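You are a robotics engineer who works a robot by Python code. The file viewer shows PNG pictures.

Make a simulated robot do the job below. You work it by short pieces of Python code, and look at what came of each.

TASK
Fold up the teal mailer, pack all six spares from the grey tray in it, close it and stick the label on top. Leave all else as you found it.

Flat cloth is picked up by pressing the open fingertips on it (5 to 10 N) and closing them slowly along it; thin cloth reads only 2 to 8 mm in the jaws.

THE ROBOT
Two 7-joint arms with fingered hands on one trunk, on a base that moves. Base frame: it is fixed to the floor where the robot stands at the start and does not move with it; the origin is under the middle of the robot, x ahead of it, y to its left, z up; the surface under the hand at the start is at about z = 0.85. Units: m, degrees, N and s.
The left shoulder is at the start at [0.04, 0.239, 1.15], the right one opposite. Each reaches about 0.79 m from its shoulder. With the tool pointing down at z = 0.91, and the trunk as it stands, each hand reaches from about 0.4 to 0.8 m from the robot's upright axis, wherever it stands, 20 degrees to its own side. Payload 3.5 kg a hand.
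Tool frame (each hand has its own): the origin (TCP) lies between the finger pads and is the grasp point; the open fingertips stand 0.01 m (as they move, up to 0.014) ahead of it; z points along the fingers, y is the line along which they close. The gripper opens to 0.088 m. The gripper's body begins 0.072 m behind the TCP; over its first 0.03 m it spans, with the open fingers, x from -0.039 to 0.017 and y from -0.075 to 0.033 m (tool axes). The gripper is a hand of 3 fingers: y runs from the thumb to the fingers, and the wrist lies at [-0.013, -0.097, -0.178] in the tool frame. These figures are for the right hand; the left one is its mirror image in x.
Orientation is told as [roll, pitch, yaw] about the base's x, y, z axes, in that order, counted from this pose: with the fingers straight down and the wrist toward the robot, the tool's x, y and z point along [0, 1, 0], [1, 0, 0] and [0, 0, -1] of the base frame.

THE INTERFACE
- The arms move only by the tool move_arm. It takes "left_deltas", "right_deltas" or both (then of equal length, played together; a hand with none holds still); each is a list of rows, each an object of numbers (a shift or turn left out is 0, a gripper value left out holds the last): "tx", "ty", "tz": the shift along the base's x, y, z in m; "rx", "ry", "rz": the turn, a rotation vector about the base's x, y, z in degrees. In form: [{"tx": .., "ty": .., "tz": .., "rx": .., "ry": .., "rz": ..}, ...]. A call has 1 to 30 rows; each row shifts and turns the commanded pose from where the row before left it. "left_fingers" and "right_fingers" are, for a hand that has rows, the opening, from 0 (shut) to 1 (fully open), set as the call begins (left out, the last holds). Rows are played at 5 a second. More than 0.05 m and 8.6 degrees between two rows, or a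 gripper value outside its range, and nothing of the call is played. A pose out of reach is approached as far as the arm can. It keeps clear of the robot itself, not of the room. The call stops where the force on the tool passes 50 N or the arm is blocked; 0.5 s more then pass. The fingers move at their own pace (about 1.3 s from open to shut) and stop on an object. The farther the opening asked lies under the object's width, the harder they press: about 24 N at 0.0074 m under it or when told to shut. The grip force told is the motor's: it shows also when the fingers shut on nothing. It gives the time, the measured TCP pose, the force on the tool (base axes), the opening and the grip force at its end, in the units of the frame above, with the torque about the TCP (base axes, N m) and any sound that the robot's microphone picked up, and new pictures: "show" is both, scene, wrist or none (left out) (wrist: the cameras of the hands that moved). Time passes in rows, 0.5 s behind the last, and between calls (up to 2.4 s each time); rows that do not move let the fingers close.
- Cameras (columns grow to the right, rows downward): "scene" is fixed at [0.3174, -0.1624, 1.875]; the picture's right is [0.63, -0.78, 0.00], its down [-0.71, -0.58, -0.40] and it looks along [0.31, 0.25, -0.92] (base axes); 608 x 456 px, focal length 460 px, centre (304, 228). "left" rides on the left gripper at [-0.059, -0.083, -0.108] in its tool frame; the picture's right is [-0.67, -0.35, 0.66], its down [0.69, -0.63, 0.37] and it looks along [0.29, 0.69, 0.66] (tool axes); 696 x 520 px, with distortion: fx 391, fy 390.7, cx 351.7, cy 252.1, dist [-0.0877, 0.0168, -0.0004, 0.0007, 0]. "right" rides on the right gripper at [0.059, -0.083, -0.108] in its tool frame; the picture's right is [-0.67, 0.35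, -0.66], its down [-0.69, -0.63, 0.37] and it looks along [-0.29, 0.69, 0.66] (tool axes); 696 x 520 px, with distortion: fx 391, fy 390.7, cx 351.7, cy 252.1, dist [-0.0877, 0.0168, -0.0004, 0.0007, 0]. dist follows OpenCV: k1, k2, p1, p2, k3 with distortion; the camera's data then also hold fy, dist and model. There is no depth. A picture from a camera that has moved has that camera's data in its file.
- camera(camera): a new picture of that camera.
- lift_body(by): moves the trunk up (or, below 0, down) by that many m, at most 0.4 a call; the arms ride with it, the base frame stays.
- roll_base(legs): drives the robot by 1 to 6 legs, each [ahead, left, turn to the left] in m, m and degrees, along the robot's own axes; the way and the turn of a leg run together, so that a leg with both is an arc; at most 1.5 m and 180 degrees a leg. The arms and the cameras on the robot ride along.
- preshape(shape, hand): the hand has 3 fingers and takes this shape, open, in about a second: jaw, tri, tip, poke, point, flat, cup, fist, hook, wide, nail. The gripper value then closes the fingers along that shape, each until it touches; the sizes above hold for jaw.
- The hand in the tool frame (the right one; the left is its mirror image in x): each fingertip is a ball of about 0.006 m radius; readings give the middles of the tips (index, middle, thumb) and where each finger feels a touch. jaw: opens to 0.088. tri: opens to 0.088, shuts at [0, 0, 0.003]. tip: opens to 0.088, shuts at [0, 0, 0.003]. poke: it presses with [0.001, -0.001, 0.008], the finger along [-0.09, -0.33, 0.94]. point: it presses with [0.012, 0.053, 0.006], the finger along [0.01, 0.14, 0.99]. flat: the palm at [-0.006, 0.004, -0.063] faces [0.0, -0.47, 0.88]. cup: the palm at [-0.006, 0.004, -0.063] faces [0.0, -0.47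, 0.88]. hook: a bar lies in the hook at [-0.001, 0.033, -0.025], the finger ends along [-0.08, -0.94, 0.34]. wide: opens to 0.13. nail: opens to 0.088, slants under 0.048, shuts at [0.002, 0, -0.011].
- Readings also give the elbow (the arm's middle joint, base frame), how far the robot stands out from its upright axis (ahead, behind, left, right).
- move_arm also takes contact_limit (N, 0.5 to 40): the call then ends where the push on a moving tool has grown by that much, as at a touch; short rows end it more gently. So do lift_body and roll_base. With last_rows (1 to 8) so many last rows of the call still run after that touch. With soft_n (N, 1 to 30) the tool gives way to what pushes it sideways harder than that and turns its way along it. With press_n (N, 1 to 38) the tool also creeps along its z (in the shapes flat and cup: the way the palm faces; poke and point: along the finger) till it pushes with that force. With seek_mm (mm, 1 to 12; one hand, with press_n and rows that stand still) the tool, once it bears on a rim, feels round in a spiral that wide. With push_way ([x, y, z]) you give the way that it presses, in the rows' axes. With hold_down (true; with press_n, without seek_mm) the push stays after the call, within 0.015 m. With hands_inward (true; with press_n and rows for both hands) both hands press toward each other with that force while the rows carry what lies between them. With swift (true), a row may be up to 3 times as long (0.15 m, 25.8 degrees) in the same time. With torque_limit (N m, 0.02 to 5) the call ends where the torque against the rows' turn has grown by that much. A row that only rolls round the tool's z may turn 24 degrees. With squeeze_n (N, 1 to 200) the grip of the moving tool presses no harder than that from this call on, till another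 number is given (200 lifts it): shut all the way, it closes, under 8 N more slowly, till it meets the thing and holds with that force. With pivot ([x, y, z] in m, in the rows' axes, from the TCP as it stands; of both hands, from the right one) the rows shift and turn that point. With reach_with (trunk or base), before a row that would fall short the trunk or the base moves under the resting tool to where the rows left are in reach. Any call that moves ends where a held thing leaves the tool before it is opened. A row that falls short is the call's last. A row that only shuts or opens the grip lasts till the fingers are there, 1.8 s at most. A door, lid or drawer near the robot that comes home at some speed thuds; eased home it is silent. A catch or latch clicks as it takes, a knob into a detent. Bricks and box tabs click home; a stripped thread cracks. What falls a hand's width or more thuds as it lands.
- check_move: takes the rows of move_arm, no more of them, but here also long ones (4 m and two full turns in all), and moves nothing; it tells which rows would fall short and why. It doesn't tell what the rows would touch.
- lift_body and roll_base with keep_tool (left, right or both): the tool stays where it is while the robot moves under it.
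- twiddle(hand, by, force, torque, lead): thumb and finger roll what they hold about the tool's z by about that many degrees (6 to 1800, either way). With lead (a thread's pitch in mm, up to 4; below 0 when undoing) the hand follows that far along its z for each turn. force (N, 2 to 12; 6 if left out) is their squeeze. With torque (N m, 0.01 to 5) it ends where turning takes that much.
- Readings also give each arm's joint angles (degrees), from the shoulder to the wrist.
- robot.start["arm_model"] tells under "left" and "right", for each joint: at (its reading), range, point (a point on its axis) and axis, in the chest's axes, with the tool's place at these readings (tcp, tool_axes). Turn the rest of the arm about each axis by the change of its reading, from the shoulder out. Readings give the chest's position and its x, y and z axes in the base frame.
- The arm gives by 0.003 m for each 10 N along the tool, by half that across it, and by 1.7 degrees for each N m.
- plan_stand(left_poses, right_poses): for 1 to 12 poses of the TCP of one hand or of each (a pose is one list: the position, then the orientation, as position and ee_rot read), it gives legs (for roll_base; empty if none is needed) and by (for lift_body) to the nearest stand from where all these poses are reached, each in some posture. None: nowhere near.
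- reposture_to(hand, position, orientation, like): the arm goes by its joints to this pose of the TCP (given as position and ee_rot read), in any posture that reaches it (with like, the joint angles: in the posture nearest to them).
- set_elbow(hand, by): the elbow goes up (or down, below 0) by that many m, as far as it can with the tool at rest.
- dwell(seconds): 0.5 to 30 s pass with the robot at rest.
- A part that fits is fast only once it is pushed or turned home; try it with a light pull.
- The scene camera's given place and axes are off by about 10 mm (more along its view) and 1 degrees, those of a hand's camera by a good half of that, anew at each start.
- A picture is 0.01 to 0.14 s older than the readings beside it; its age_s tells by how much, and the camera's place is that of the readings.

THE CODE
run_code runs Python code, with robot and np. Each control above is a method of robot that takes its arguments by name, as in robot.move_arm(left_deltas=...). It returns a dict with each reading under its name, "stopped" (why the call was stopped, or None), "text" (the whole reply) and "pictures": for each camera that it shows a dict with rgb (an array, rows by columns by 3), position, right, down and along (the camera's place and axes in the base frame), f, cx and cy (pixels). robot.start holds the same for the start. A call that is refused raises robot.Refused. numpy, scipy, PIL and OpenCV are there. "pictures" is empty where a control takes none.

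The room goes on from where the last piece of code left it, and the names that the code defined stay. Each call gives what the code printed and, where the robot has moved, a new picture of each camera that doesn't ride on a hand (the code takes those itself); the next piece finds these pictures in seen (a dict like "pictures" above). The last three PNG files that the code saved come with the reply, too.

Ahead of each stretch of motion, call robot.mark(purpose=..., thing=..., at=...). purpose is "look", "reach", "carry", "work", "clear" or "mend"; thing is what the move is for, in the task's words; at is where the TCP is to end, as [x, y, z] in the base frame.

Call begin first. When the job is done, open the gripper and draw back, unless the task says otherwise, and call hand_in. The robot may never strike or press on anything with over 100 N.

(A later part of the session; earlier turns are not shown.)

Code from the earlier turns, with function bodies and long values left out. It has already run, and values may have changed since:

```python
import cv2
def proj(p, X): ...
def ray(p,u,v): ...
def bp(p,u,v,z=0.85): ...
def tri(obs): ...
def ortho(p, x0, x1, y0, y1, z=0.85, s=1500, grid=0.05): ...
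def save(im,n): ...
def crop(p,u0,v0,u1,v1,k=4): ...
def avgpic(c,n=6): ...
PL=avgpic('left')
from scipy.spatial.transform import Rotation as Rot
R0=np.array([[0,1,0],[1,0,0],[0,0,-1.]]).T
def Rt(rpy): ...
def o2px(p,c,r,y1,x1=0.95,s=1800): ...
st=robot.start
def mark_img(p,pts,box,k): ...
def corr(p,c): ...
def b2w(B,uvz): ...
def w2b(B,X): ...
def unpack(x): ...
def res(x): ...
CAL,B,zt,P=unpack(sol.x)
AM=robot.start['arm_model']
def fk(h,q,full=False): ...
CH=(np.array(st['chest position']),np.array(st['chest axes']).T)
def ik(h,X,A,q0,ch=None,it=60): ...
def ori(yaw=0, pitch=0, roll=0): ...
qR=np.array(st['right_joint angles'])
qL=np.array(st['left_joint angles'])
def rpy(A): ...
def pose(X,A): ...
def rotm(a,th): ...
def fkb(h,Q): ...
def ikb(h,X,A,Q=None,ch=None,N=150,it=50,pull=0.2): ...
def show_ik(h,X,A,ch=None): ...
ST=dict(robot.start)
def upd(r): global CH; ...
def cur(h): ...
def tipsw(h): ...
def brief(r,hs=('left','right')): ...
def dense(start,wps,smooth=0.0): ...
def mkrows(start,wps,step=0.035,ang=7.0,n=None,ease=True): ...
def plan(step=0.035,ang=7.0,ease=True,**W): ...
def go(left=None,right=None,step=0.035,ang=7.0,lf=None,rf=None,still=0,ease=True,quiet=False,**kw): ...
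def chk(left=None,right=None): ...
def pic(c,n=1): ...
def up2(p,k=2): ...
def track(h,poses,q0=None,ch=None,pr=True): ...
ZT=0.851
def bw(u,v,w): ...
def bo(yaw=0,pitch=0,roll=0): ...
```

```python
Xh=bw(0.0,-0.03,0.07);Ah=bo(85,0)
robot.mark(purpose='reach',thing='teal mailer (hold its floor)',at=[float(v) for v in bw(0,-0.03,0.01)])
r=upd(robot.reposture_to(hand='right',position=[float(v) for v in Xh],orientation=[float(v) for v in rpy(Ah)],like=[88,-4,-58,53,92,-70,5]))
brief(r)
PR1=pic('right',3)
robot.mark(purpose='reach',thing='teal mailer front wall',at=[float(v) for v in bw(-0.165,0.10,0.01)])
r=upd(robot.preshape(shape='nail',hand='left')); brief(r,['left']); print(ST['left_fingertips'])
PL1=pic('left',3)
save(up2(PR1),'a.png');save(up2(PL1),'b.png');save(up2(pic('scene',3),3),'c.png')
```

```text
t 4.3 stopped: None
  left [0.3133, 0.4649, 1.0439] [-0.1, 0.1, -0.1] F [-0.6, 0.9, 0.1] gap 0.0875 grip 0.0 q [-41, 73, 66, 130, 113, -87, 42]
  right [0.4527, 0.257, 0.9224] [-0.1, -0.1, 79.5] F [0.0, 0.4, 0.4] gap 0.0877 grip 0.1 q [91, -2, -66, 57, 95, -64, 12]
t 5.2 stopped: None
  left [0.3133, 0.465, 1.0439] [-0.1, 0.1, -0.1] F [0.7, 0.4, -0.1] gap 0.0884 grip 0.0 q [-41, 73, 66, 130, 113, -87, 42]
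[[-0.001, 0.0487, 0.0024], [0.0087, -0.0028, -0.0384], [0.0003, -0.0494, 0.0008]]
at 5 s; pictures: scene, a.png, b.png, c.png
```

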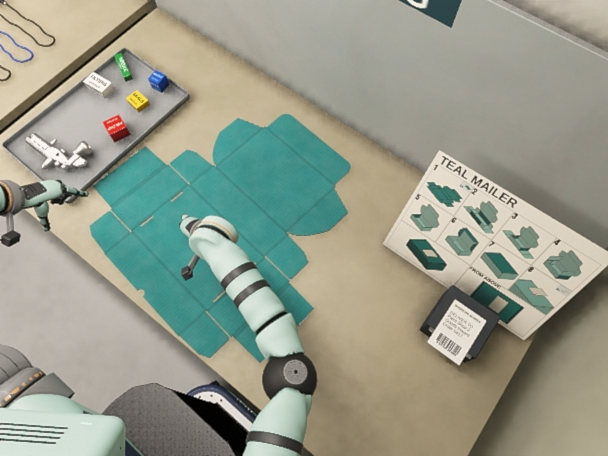

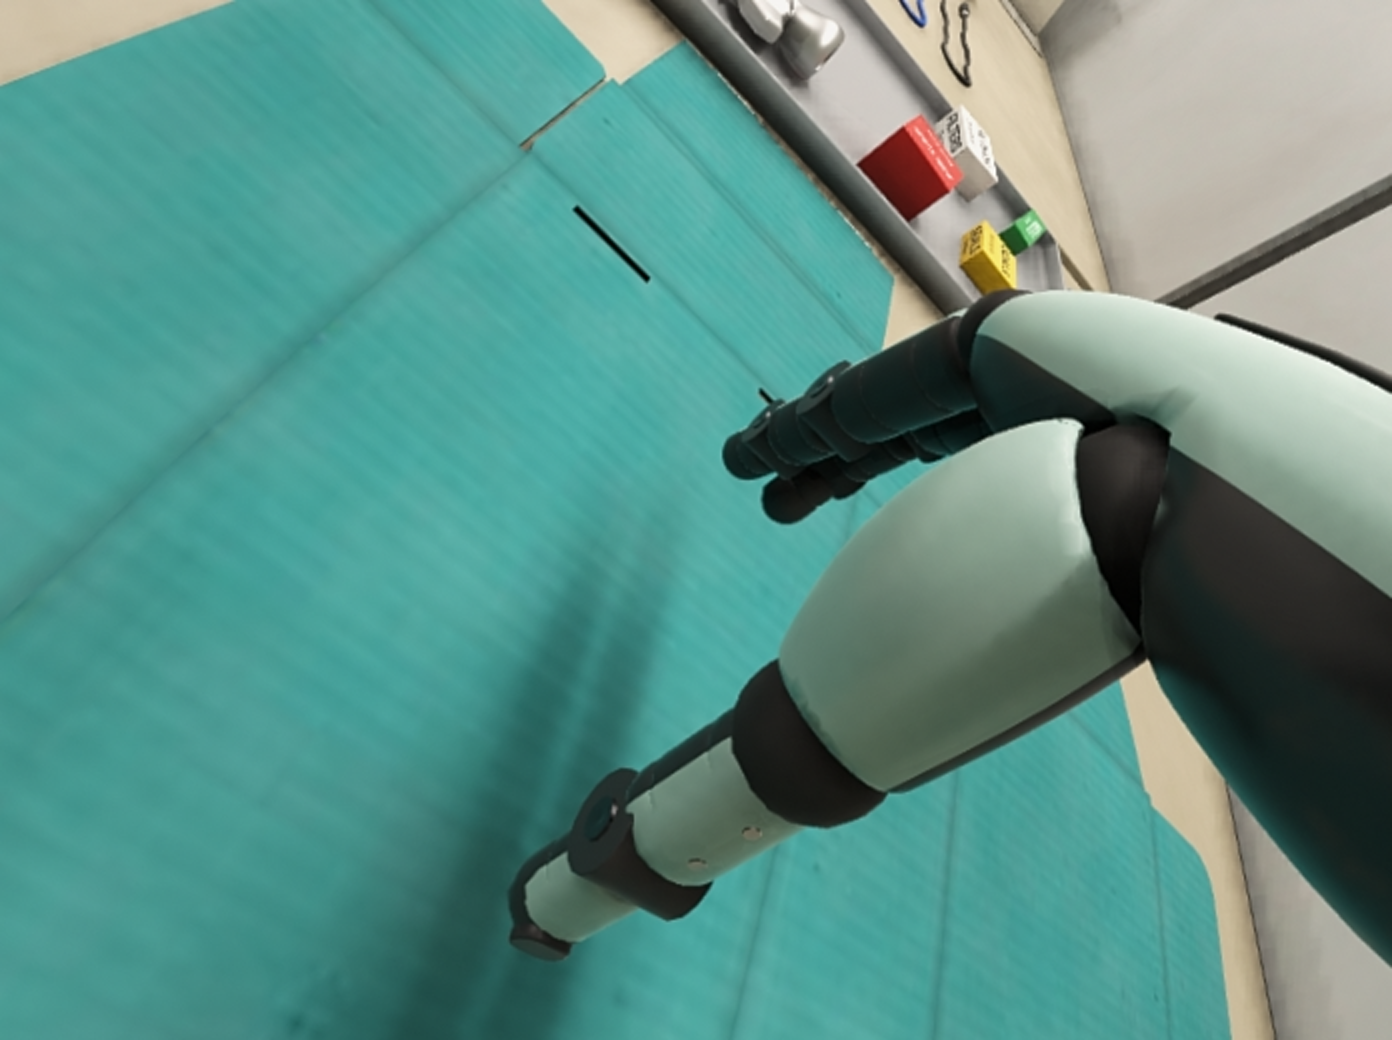

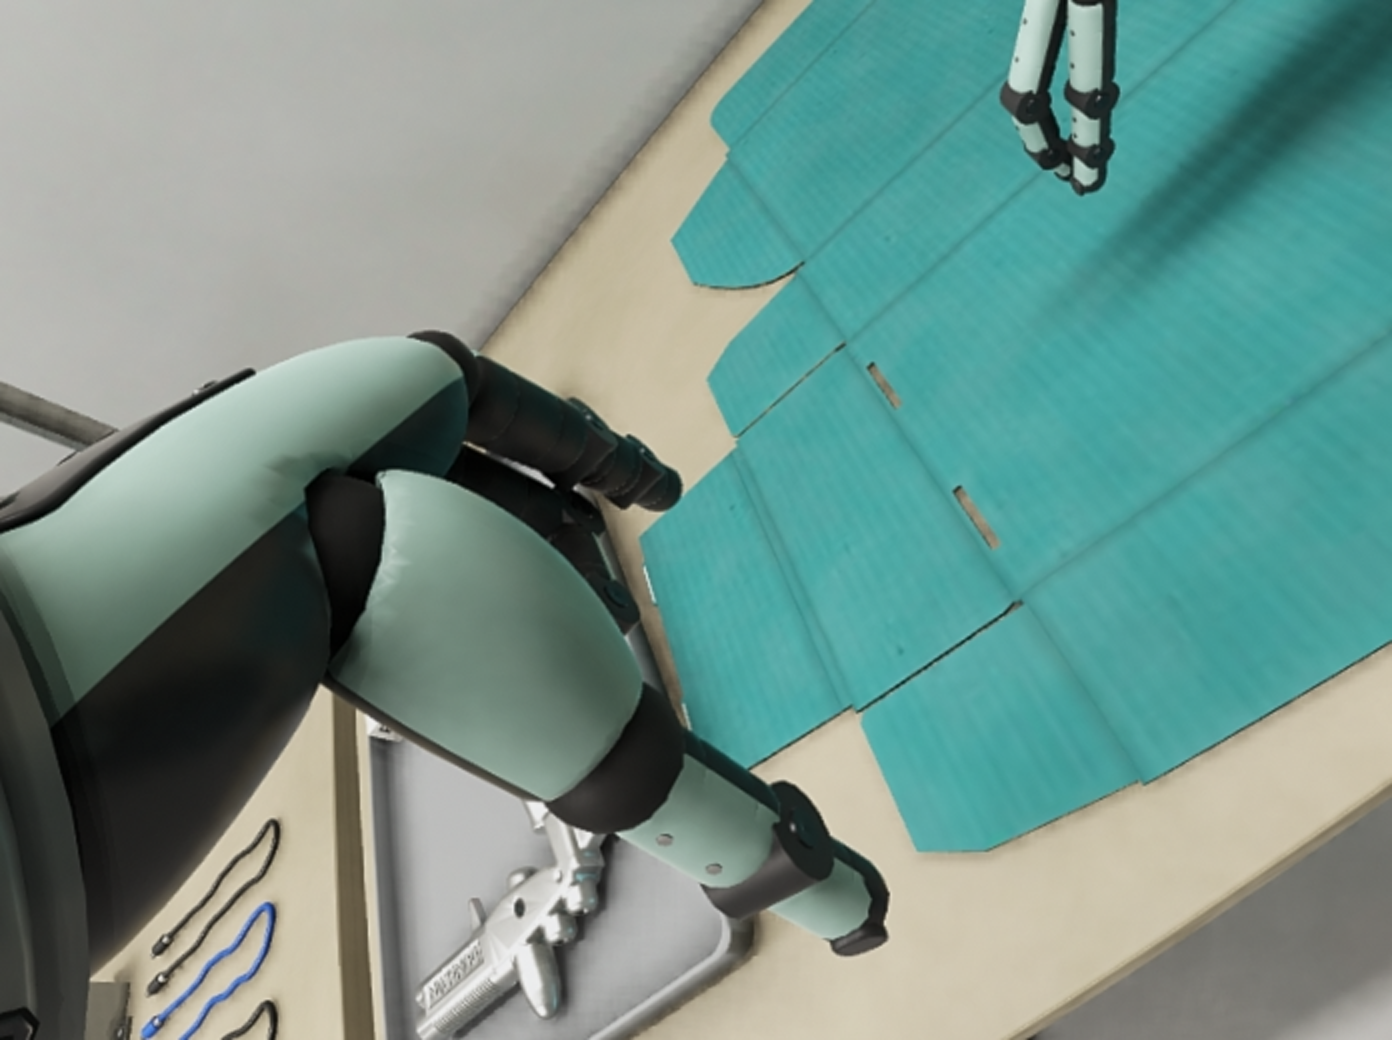

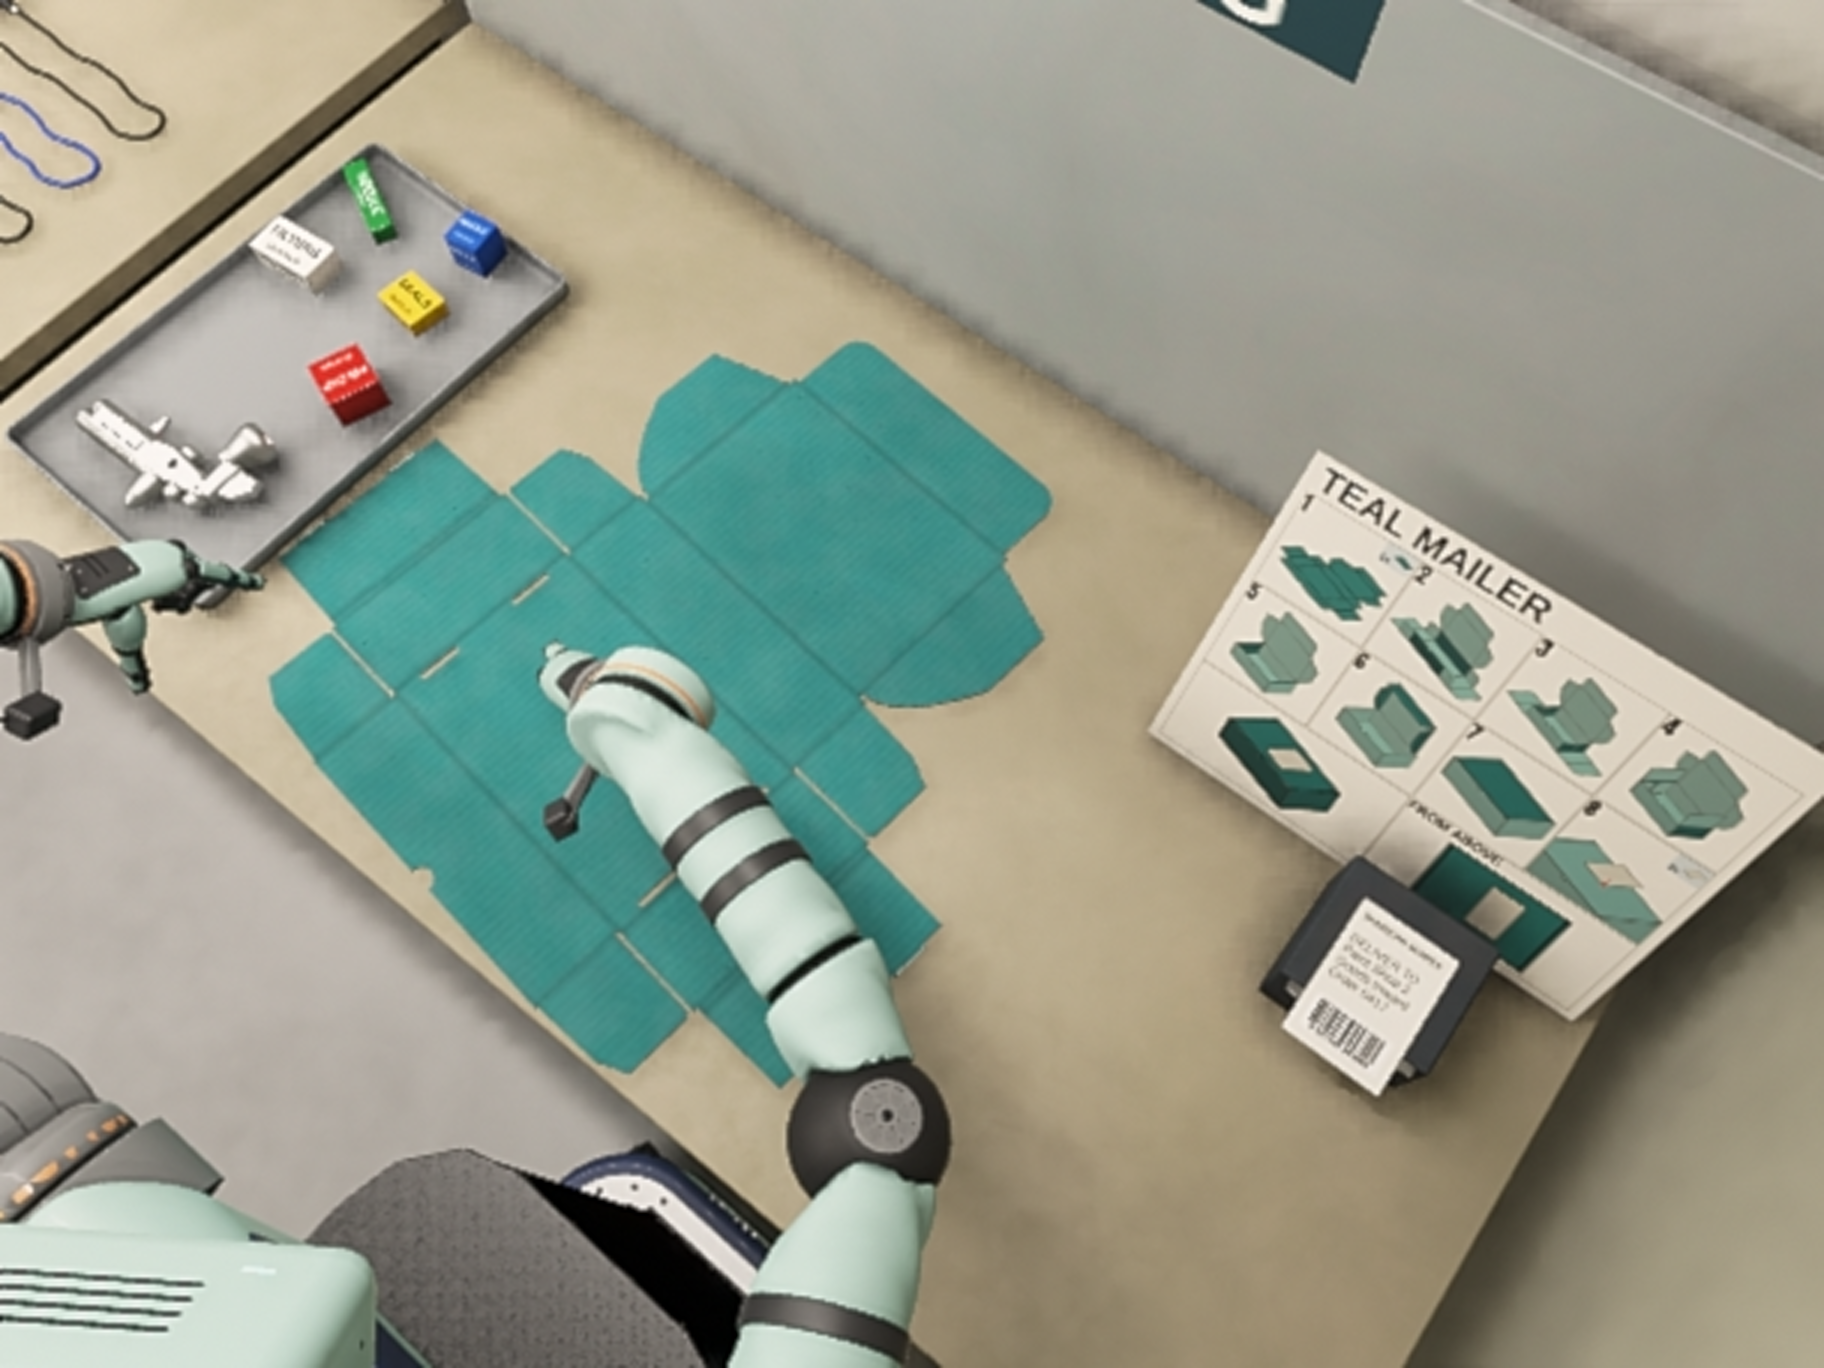

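```python
robot.mark(purpose='reach',thing='teal mailer front wall',at=[float(v) for v in bw(-0.160,0.10,0.03)])
r=go(left=[(bw(-0.155,0.12,0.11),bo(0,-8)),(bw(-0.160,0.10,0.03),bo(0,-15))],right=[(bw(0,-0.03,0.022),Ah)],lf=0.5)
print(ST['left_fingertips'])
PL2=pic('left',3);PR2=pic('right',3)
robot.mark(purpose='work',thing='teal mailer (hold its floor)',at=[float(v) for v in bw(0,-0.03,0.01)])
r=upd(robot.move_arm(right_deltas=[{'tz':-0.004},{'tz':-0.003}]+[{}]*6,press_n=14,hold_down=True)); brief(r,['right'])
print(tipsw('right'), ST['right_fingertips'])
PL3=pic('left',3);PR3=pic('right',3)
save(up2(PL3),'a.png');save(up2(PR3),'b.png')
```

```text
t 7.7 stopped: None
  left [0.3056, 0.4, 0.8807] [0.3, -14.9, -5.7] F [-0.9, 0.0, -0.2] gap 0.0444 grip 0.0 q [-33, 38, 31, 140, 70, -62, 17]
  right [0.4536, 0.2564, 0.8702] [0.0, -0.1, 79.0] F [-0.2, -0.9, 0.1] gap 0.0877 grip 0.1 q [92, -3, -79, 53, 100, -51, 6]
  | left joints allow a turn about the tool's z of: [250.0, -10.0]
  | right joints allow a turn about the tool's z of: [50.0, -20.0]
   miss left [-1.  -2.9 -0.3] 0.3
   miss right [ 0.6 -1.3 -2.8] 0.3
[[-0.0005, 0.0282, -0.011], [0.0077, -0.0029, -0.0389], [-0.002, -0.0293, -0.0106]]
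t 9.7 stopped: None
  right [0.4543, 0.2579, 0.8607] [-0.2, -1.4, 78.8] F [-0.7, -3.3, 15.1] gap 0.0877 grip 0.0 q [90, -3, -79, 52, 99, -49, 5]
  | left_mean force: [0.02, -0.04, 0.17]
  | right_mean force: [-0.21, -2.79, 14.74]
  | right_still pressing with: 14
  | right_touch: [-, [-0.0081, 0.0509, 0.0107], [0.0006, -0.0515, 0.0072]]
  | right joints allow a turn about the tool's z of: [50.0, -20.0]
[[0.45853231 0.30704368 0.86007888]
 [0.47295165 0.30568133 0.85746416]
 [0.44483557 0.20802559 0.85856052]] [[0.0054, 0.049, 0.0018], [-0.009, 0.0504, 0.0045], [-0.0004, -0.0508, 0.0009]]
at 10 s; pictures: scene, a.png, b.png
```

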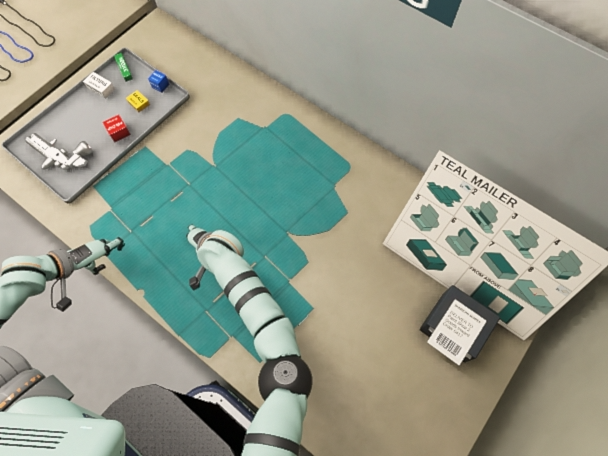

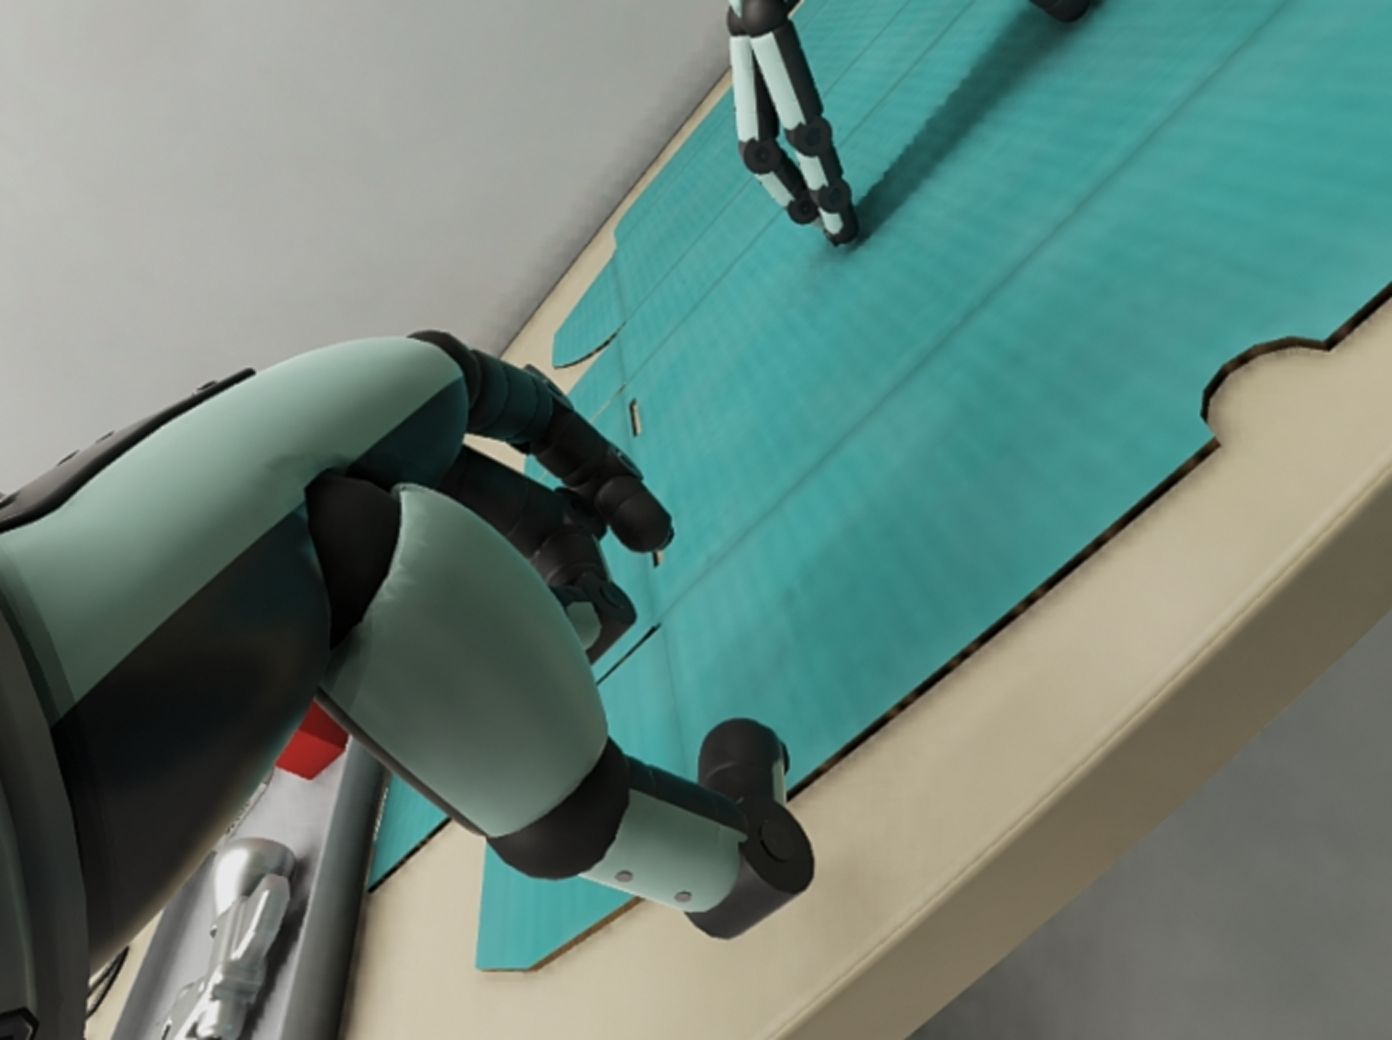

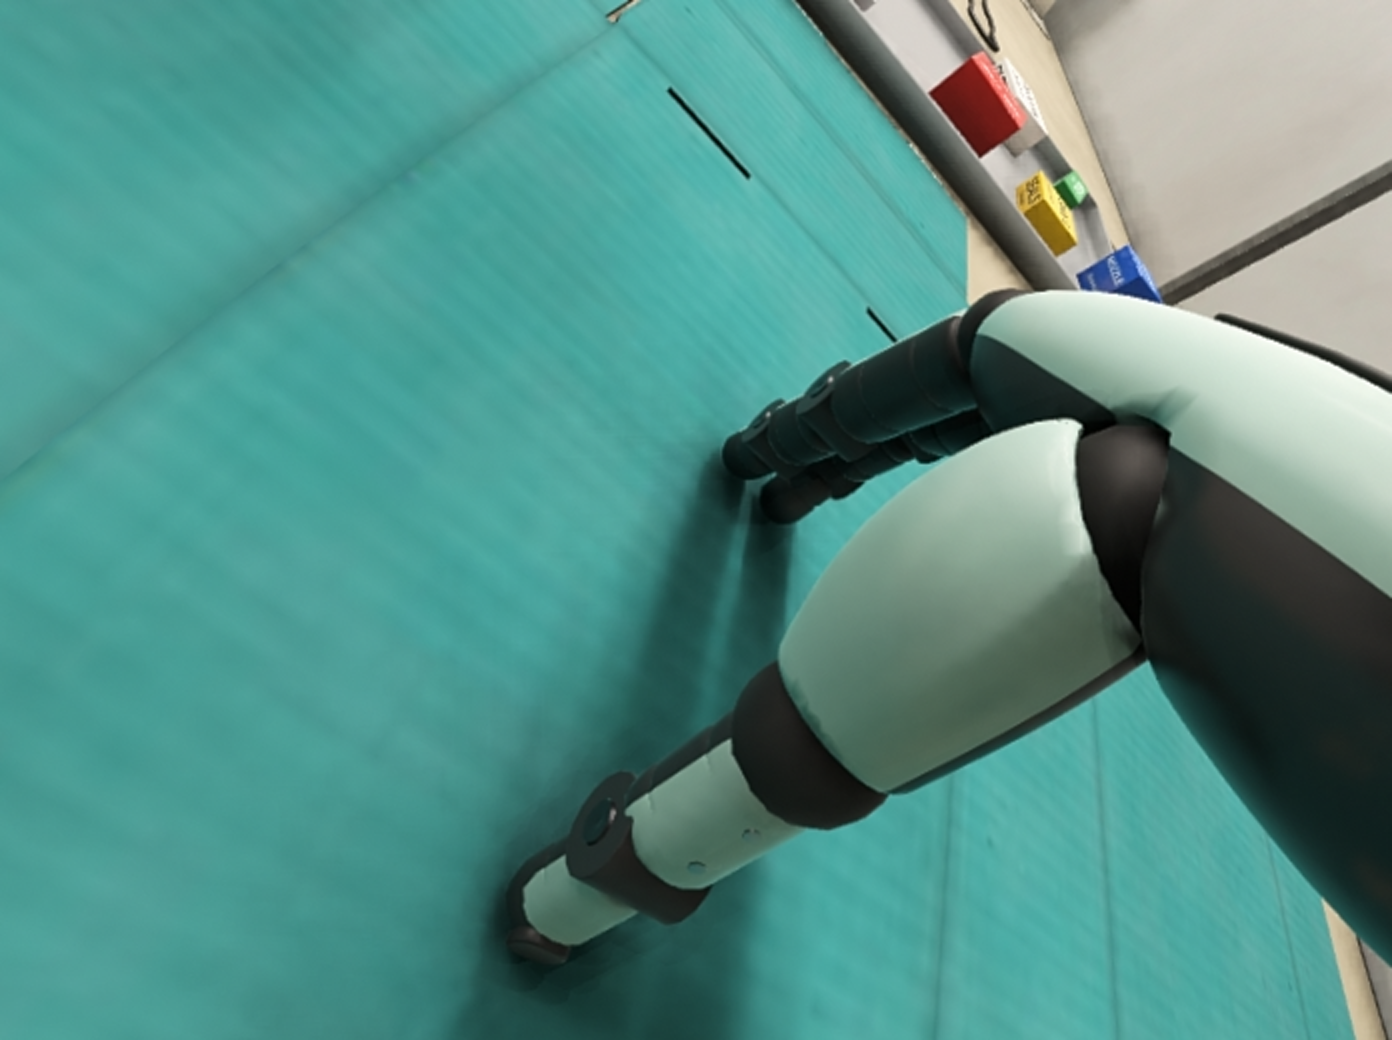

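```python
ZT=0.850
def toolbp(p,h,u,v,xt,XA=None):
    X,A=XA or cur(h); o=A.T@(p['position']-X); d=A.T@ray(p,u,v); return o+d*(xt-o[0])/d[0]
print('tip',toolbp(PL3,'left',370,375,-0.002),'IP side cap',toolbp(PL3,'left',390,420,-0.009),'MCP',toolbp(PL3,'left',275,395,-0.002))
print('idx tip',toolbp(PL3,'left',321,262,-0.0005),'DIP cap',toolbp(PL3,'left',313,231,-0.007),'PIP cap',toolbp(PL3,'left',273,192,-0.007))
print(proj(PL3,tipsw('left')))
print('open thumb IP cap',toolbp(corr(PL,CAL['left']),'left',397,412,-0.007,(np.array(st['left_position']),Rt(st['left_ee_rot']))))
print('open thumb nail',[toolbp(corr(PL,CAL['left']),'left',u,v,x,(np.array(st['left_position']),Rt(st['left_ee_rot']))) for u,v,x in[(429,470,0),(441,464,-0.004),(417,473,0.004)]])
print('open idx caps',[toolbp(corr(PL,CAL['left']),'left',u,v,-0.011,(np.array(st['left_position']),Rt(st['left_ee_rot']))) for u,v in[(326,218),(298,202)]])
for u,v in [(400,394),(500,312),(607,219),(690,143)]:
    print('edge',w2b(B,bp(PL3,u,v,0.852)).round(4))
for u,v in [(329,313),(450,196),(550,94)]:
    print('crease',w2b(B,bp(PL3,u,v,0.852)).round(4))
print('thumb',w2b(B,tipsw('left')).round(4))
save(crop(PL3,280,330,440,480,7),'a.png');save(crop(PL3,230,160,380,310,7),'b.png');save(crop(PL3,560,130,696,260,8),'c.png')
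```

```text
tip [-0.002      -0.02984481 -0.01461205] IP side cap [-0.009      -0.05006129 -0.02623575] MCP [-0.002      -0.04296308 -0.0543111 ]
idx tip [-0.0005      0.02569494 -0.01230343] DIP cap [-0.007       0.03426008 -0.01946505] PIP cap [-0.007       0.04905557 -0.03646509]
[[321.5841673  259.18779767]
 [269.51510772 307.64405936]
 [377.52294214 375.67147991]]
open thumb IP cap [-0.007      -0.04312137 -0.01745474]
open thumb nail [array([ 0.        , -0.05562863, -0.00207743]), array([-0.004     , -0.0559581 , -0.00160888]), array([ 0.004     , -0.05448047, -0.00201868])]
open idx caps [array([-0.011     ,  0.04803629, -0.01105871]), array([-0.011     ,  0.04685222, -0.02779288])]
edge [-0.172   0.1109  0.852 ]
edge [-0.1716  0.0591  0.852 ]
edge [-0.1709  0.0111  0.852 ]
edge [-0.1699 -0.0235  0.852 ]
crease [-0.0903  0.142   0.852 ]
crease [-0.0907  0.0444  0.852 ]
crease [-0.0882 -0.025   0.852 ]
thumb [[-0.1353  0.0966  0.9015]
 [-0.1725  0.1047  0.9205]
 [-0.1908  0.0951  0.8863]]
at 10 s; pictures: a.png, b.png, c.png
```

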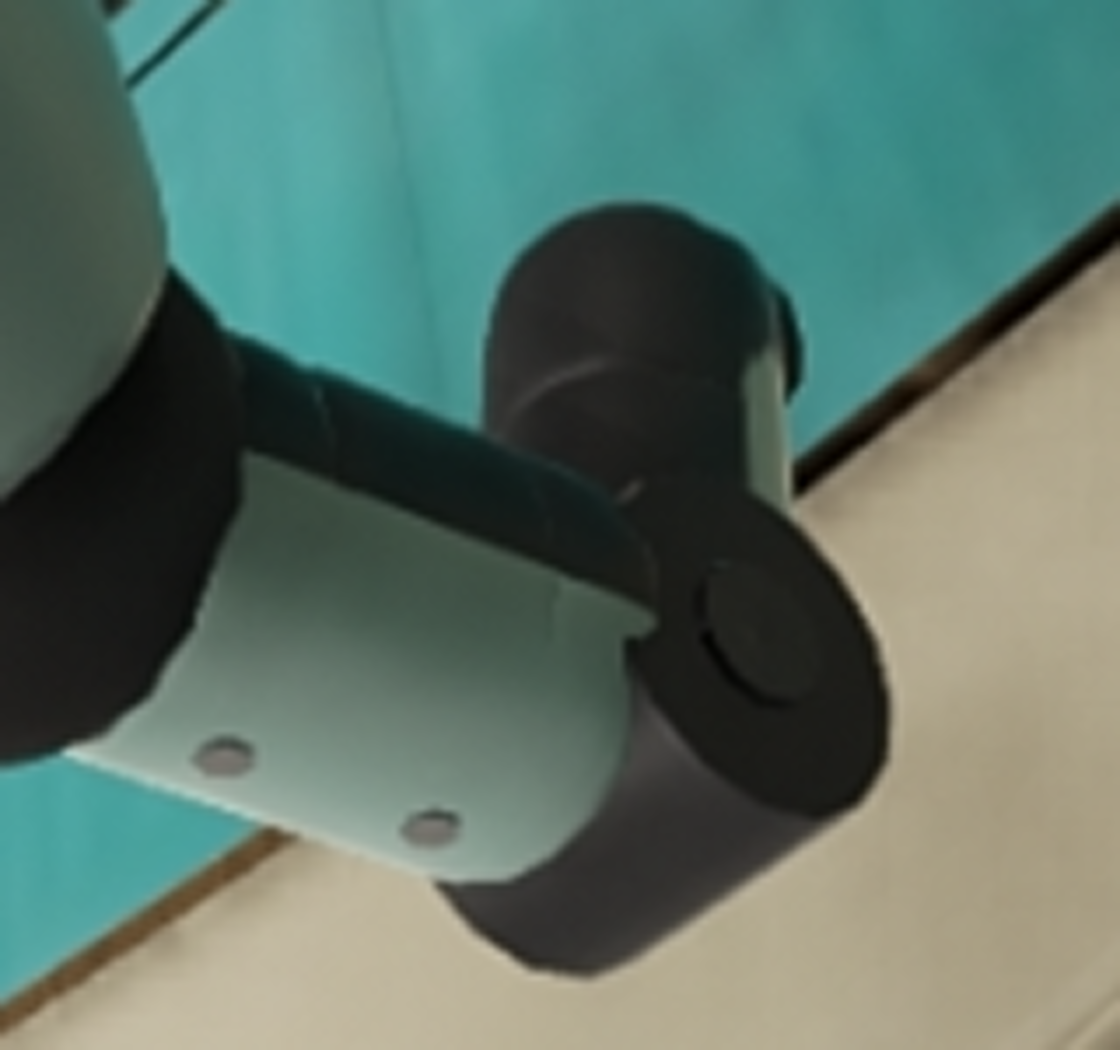

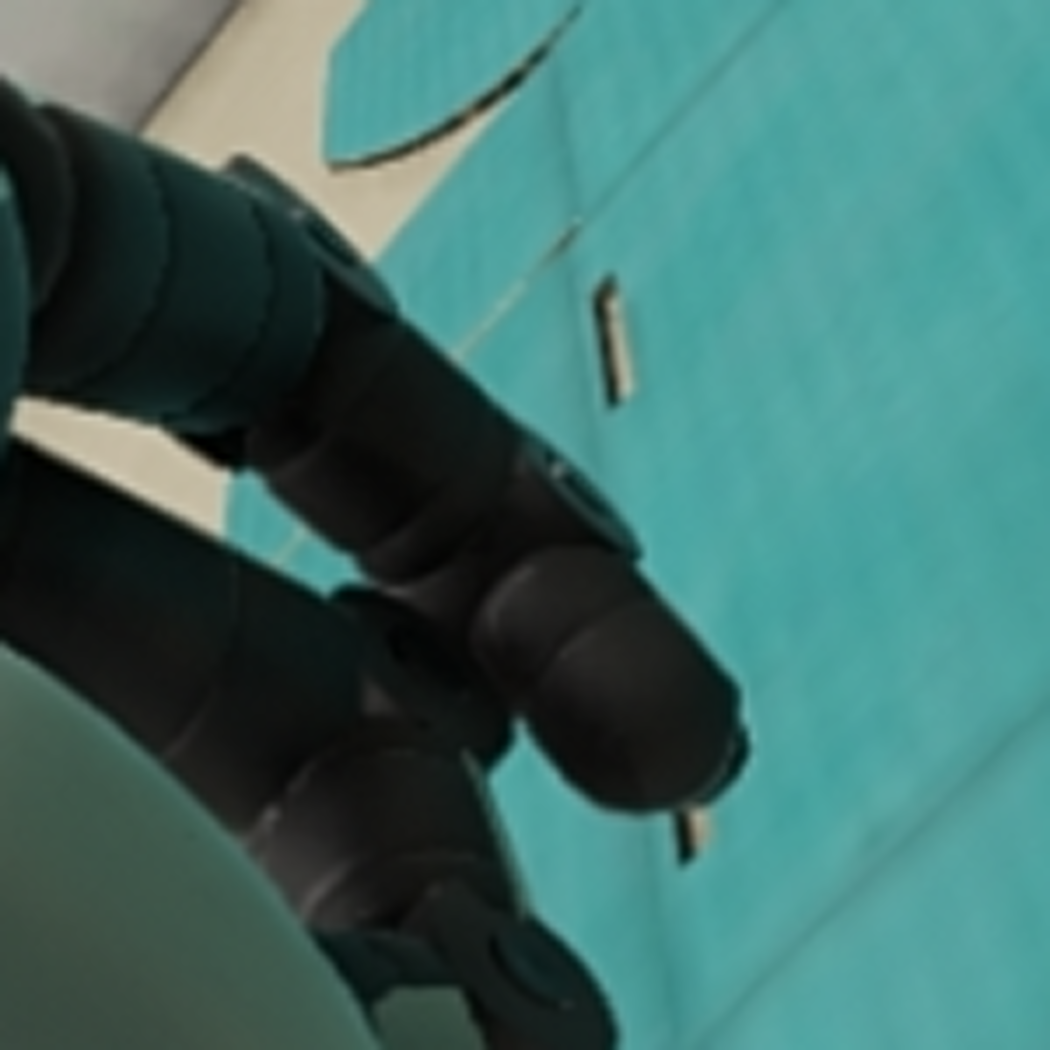

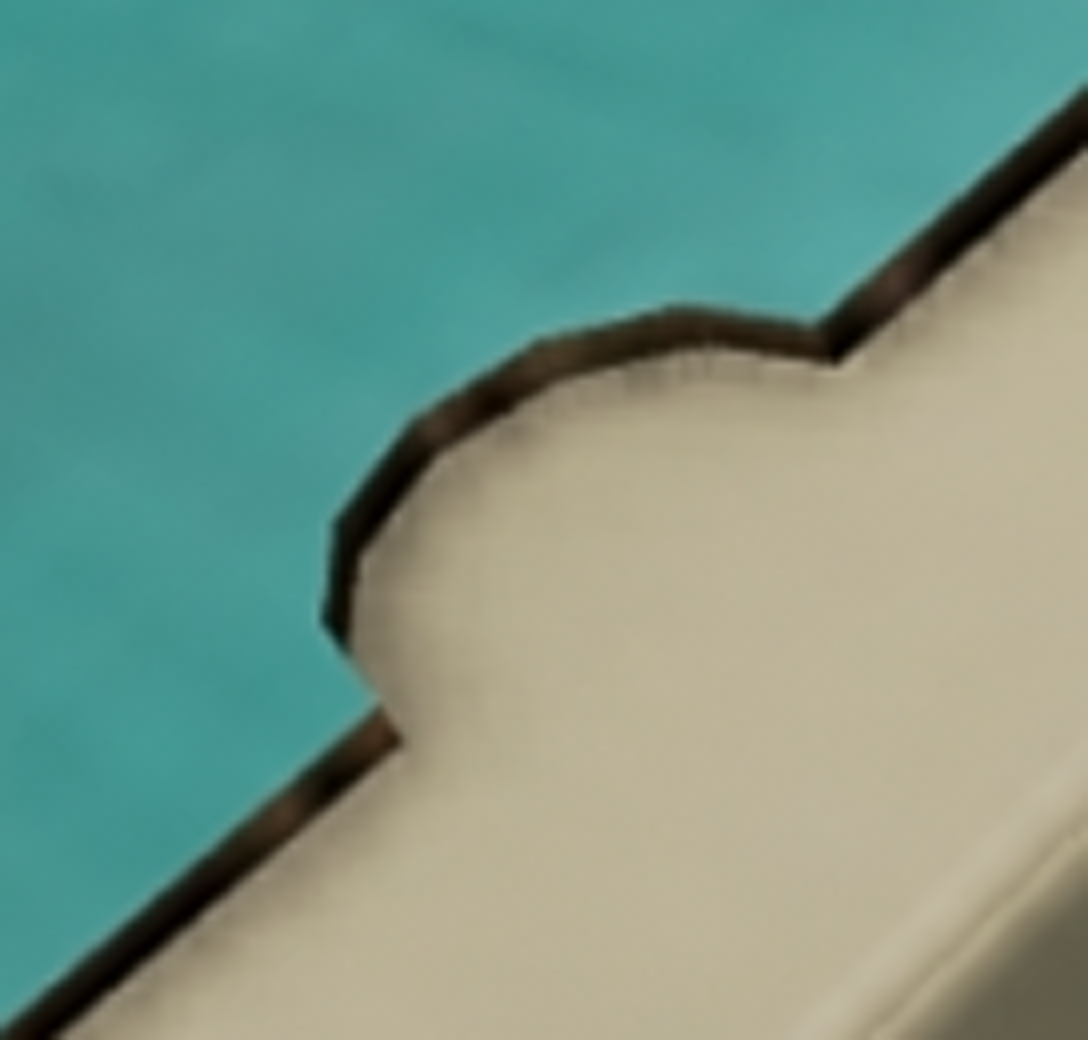

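```python
robot.mark(purpose='reach',thing='teal mailer front wall',at=[float(v) for v in bw(-0.152,0.10,0.002)])
X,A=cur('left')
r=go(left=[(X+b2w([0,0,B[2]],[0.006,0,-0.026]),A)],step=0.012)
r=upd(robot.move_arm(left_deltas=[{'tz':-0.002}]+[{}]*4,press_n=2,push_way=[0,0,-1])); brief(r,['left'])
print(w2b(B,tipsw('left')).round(4),ST['left_fingertips'])
PL4=pic('left',3); save(up2(PL4),'a.png'); save(crop(PL4,280,320,440,470,7),'b.png')
```

```text
t 11.6 stopped: None
  left [0.311, 0.4002, 0.856] [0.3, -14.9, -5.7] F [-0.5, 0.2, 0.5] gap 0.0444 grip 0.1 q [-31, 36, 27, 137, 68, -60, 13]
  | right_still pressing with: 14
  | right_touch: [-, [-0.008, 0.0525, 0.0088], [0.0007, -0.0493, 0.0068]]
  | left joints allow a turn about the tool's z of: [270.0, -20.0]
   miss left [-1.6  0.8 -1.6] 0.0
t 12.9 stopped: None
  left [0.311, 0.4008, 0.8529] [0.3, -14.8, -5.7] F [0.2, -0.1, 3.0] gap 0.0443 grip 0.0 q [-31, 35, 27, 137, 67, -60, 12]
  | left_mean force: [-0.41, -0.19, 1.59]
  | left_touch: [-, -, [0.0035, -0.0326, -0.005]]
  | right_mean force: [-0.83, -3.39, 13.97]
  | right_still pressing with: 14
  | right_touch: [-, [-0.008, 0.053, 0.0095], [0.003, -0.0492, 0.0091]]
  | left joints allow a turn about the tool's z of: [270.0, -30.0]
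[[-0.131   0.0978  0.8707]
 [-0.1682  0.1059  0.8898]
 [-0.1867  0.0983  0.8569]] [[-0.0005, 0.0282, -0.011], [0.0077, -0.0029, -0.0389], [0.0, -0.0292, -0.0119]]
at 13 s; pictures: scene, a.png, b.png
```

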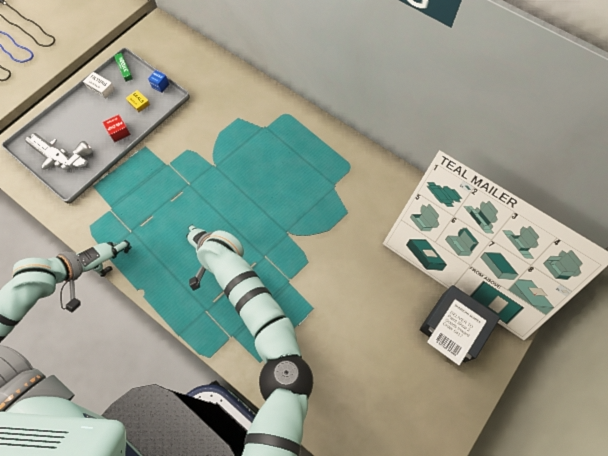

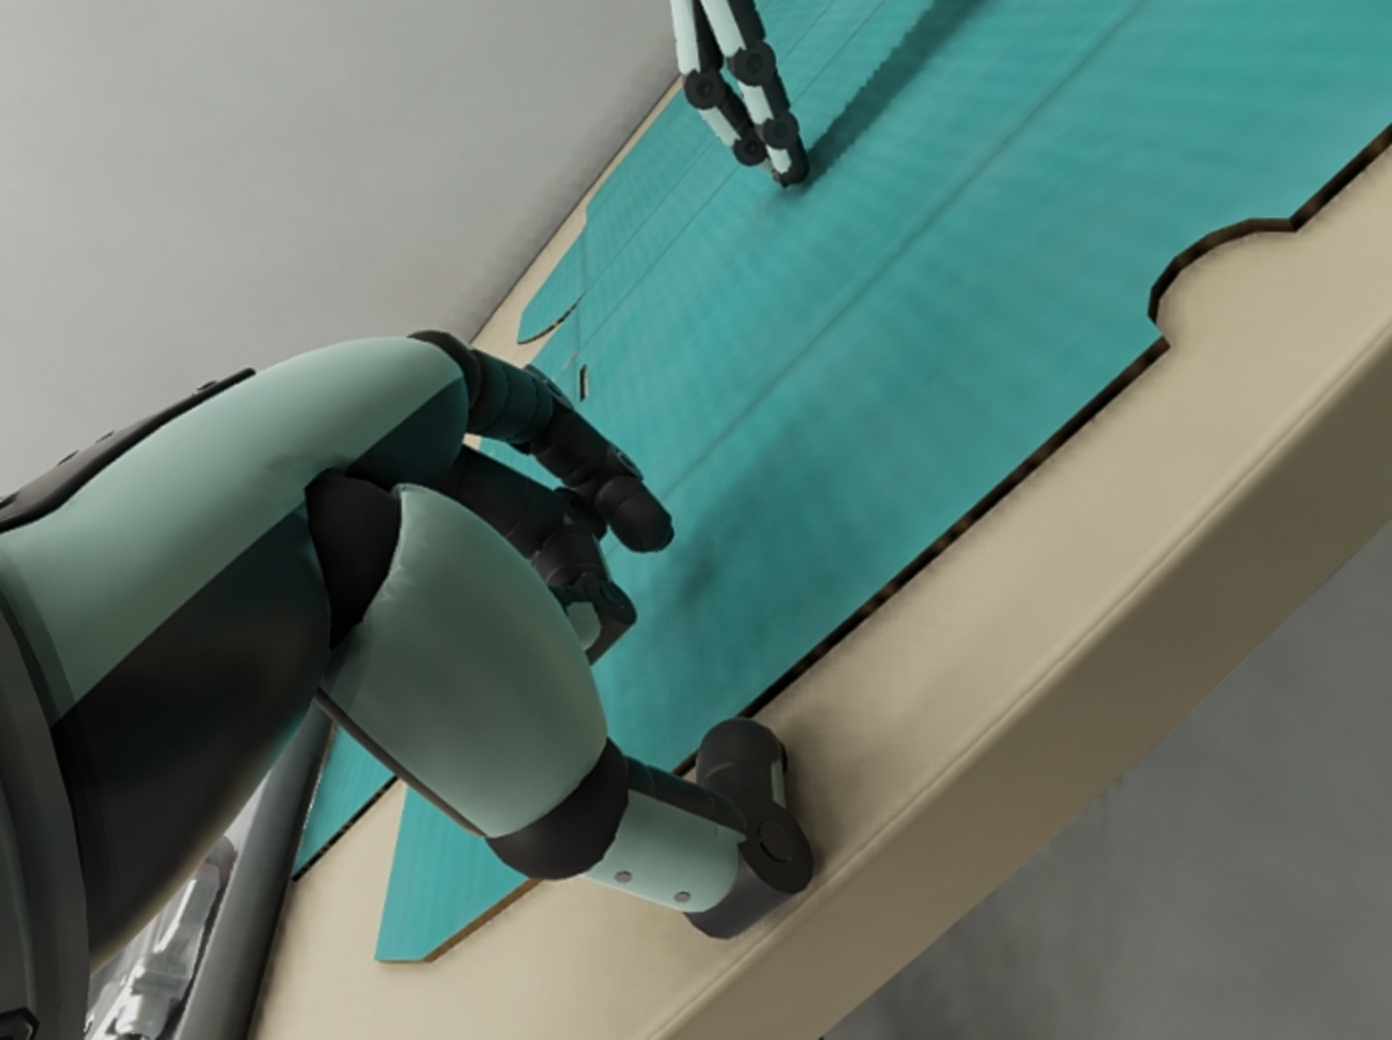

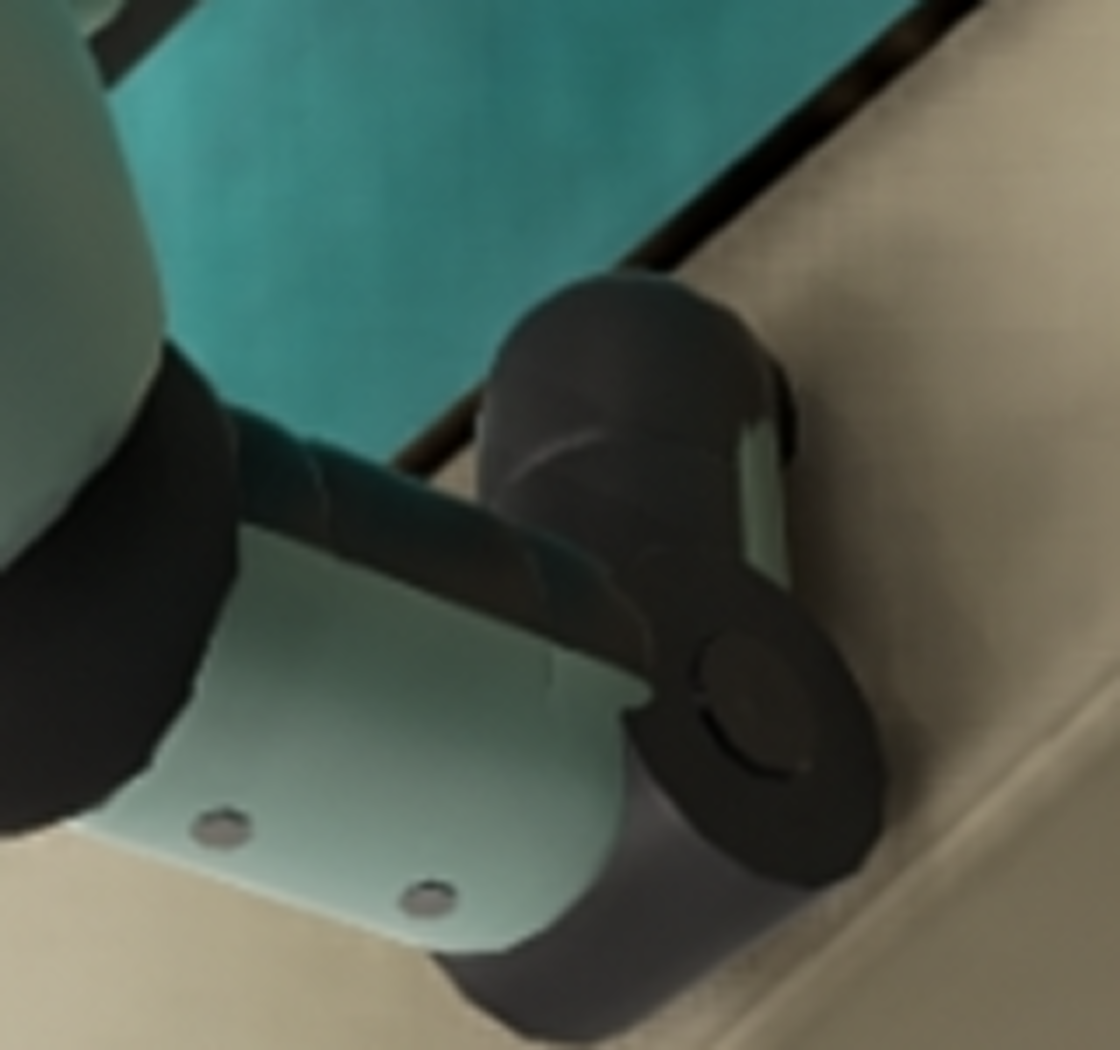

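```python
for a,b in [((607.7,217.9),(579.7,168.7)),((662,170.1),(644.7,108.7))]:
    X,rs=tri([(PL3,*a),(PL4,*b)]); print(w2b(B,X).round(4),rs)
def bd(u,v,w):
    d=b2w([0,0,B[2]],[u,v,w]); return dict(tx=float(d[0]),ty=float(d[1]),tz=float(d[2]))
robot.mark(purpose='work',thing='teal mailer front wall',at=[float(v) for v in bw(-0.138,0.10,0.002)])
r=upd(robot.move_arm(left_deltas=[bd(0.003,0,0)]*3+[bd(0.002,0,0)]*3,contact_limit=4)); brief(r,['left'])
print(w2b(B,tipsw('left')).round(4),ST['left_fingertips'])
PL5=pic('left',3); save(up2(PL5),'a.png'); save(crop(PL5,280,320,440,470,7),'b.png')
```

```text
[-0.1687  0.0105  0.8499] [np.float64(0.0003707459166836423), np.float64(0.0003707459166837085)]
[-0.1692 -0.0123  0.8504] [np.float64(3.906724235209189e-05), np.float64(3.906724235200488e-05)]
t 14.4 stopped: stopped in row 5 (left hand): the force on the tool changed by as much as was asked; the commanded pose now lies on the row's line, as far along as the tool got
  left [0.3196, 0.3999, 0.853] [0.2, -14.7, -5.7] F [-2.3, -1.0, 3.3] gap 0.0434 grip 0.0 q [-29, 36, 26, 136, 67, -61, 14]
  | left_touch: [-, -, [0.0033, -0.0303, -0.0055]]
  | right_still pressing with: 14
  | right_touch: [-, [-0.0076, 0.0528, 0.0078], [0.0038, -0.0504, 0.0071]]
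  | left joints allow a turn about the tool's z of: [260.0, -30.0]
  | stopped in row 5 (left hand): the force on the tool changed by as much as was asked; the commanded pose now lies on the row's line, as far along as the tool got
[[-0.1223  0.0978  0.8708]
 [-0.1595  0.1059  0.8899]
 [-0.177   0.0989  0.8562]] [[-0.0005, 0.0282, -0.011], [0.0077, -0.0029, -0.0389], [0.0006, -0.0284, -0.0108]]
at 15 s; pictures: scene, a.png, b.png
```

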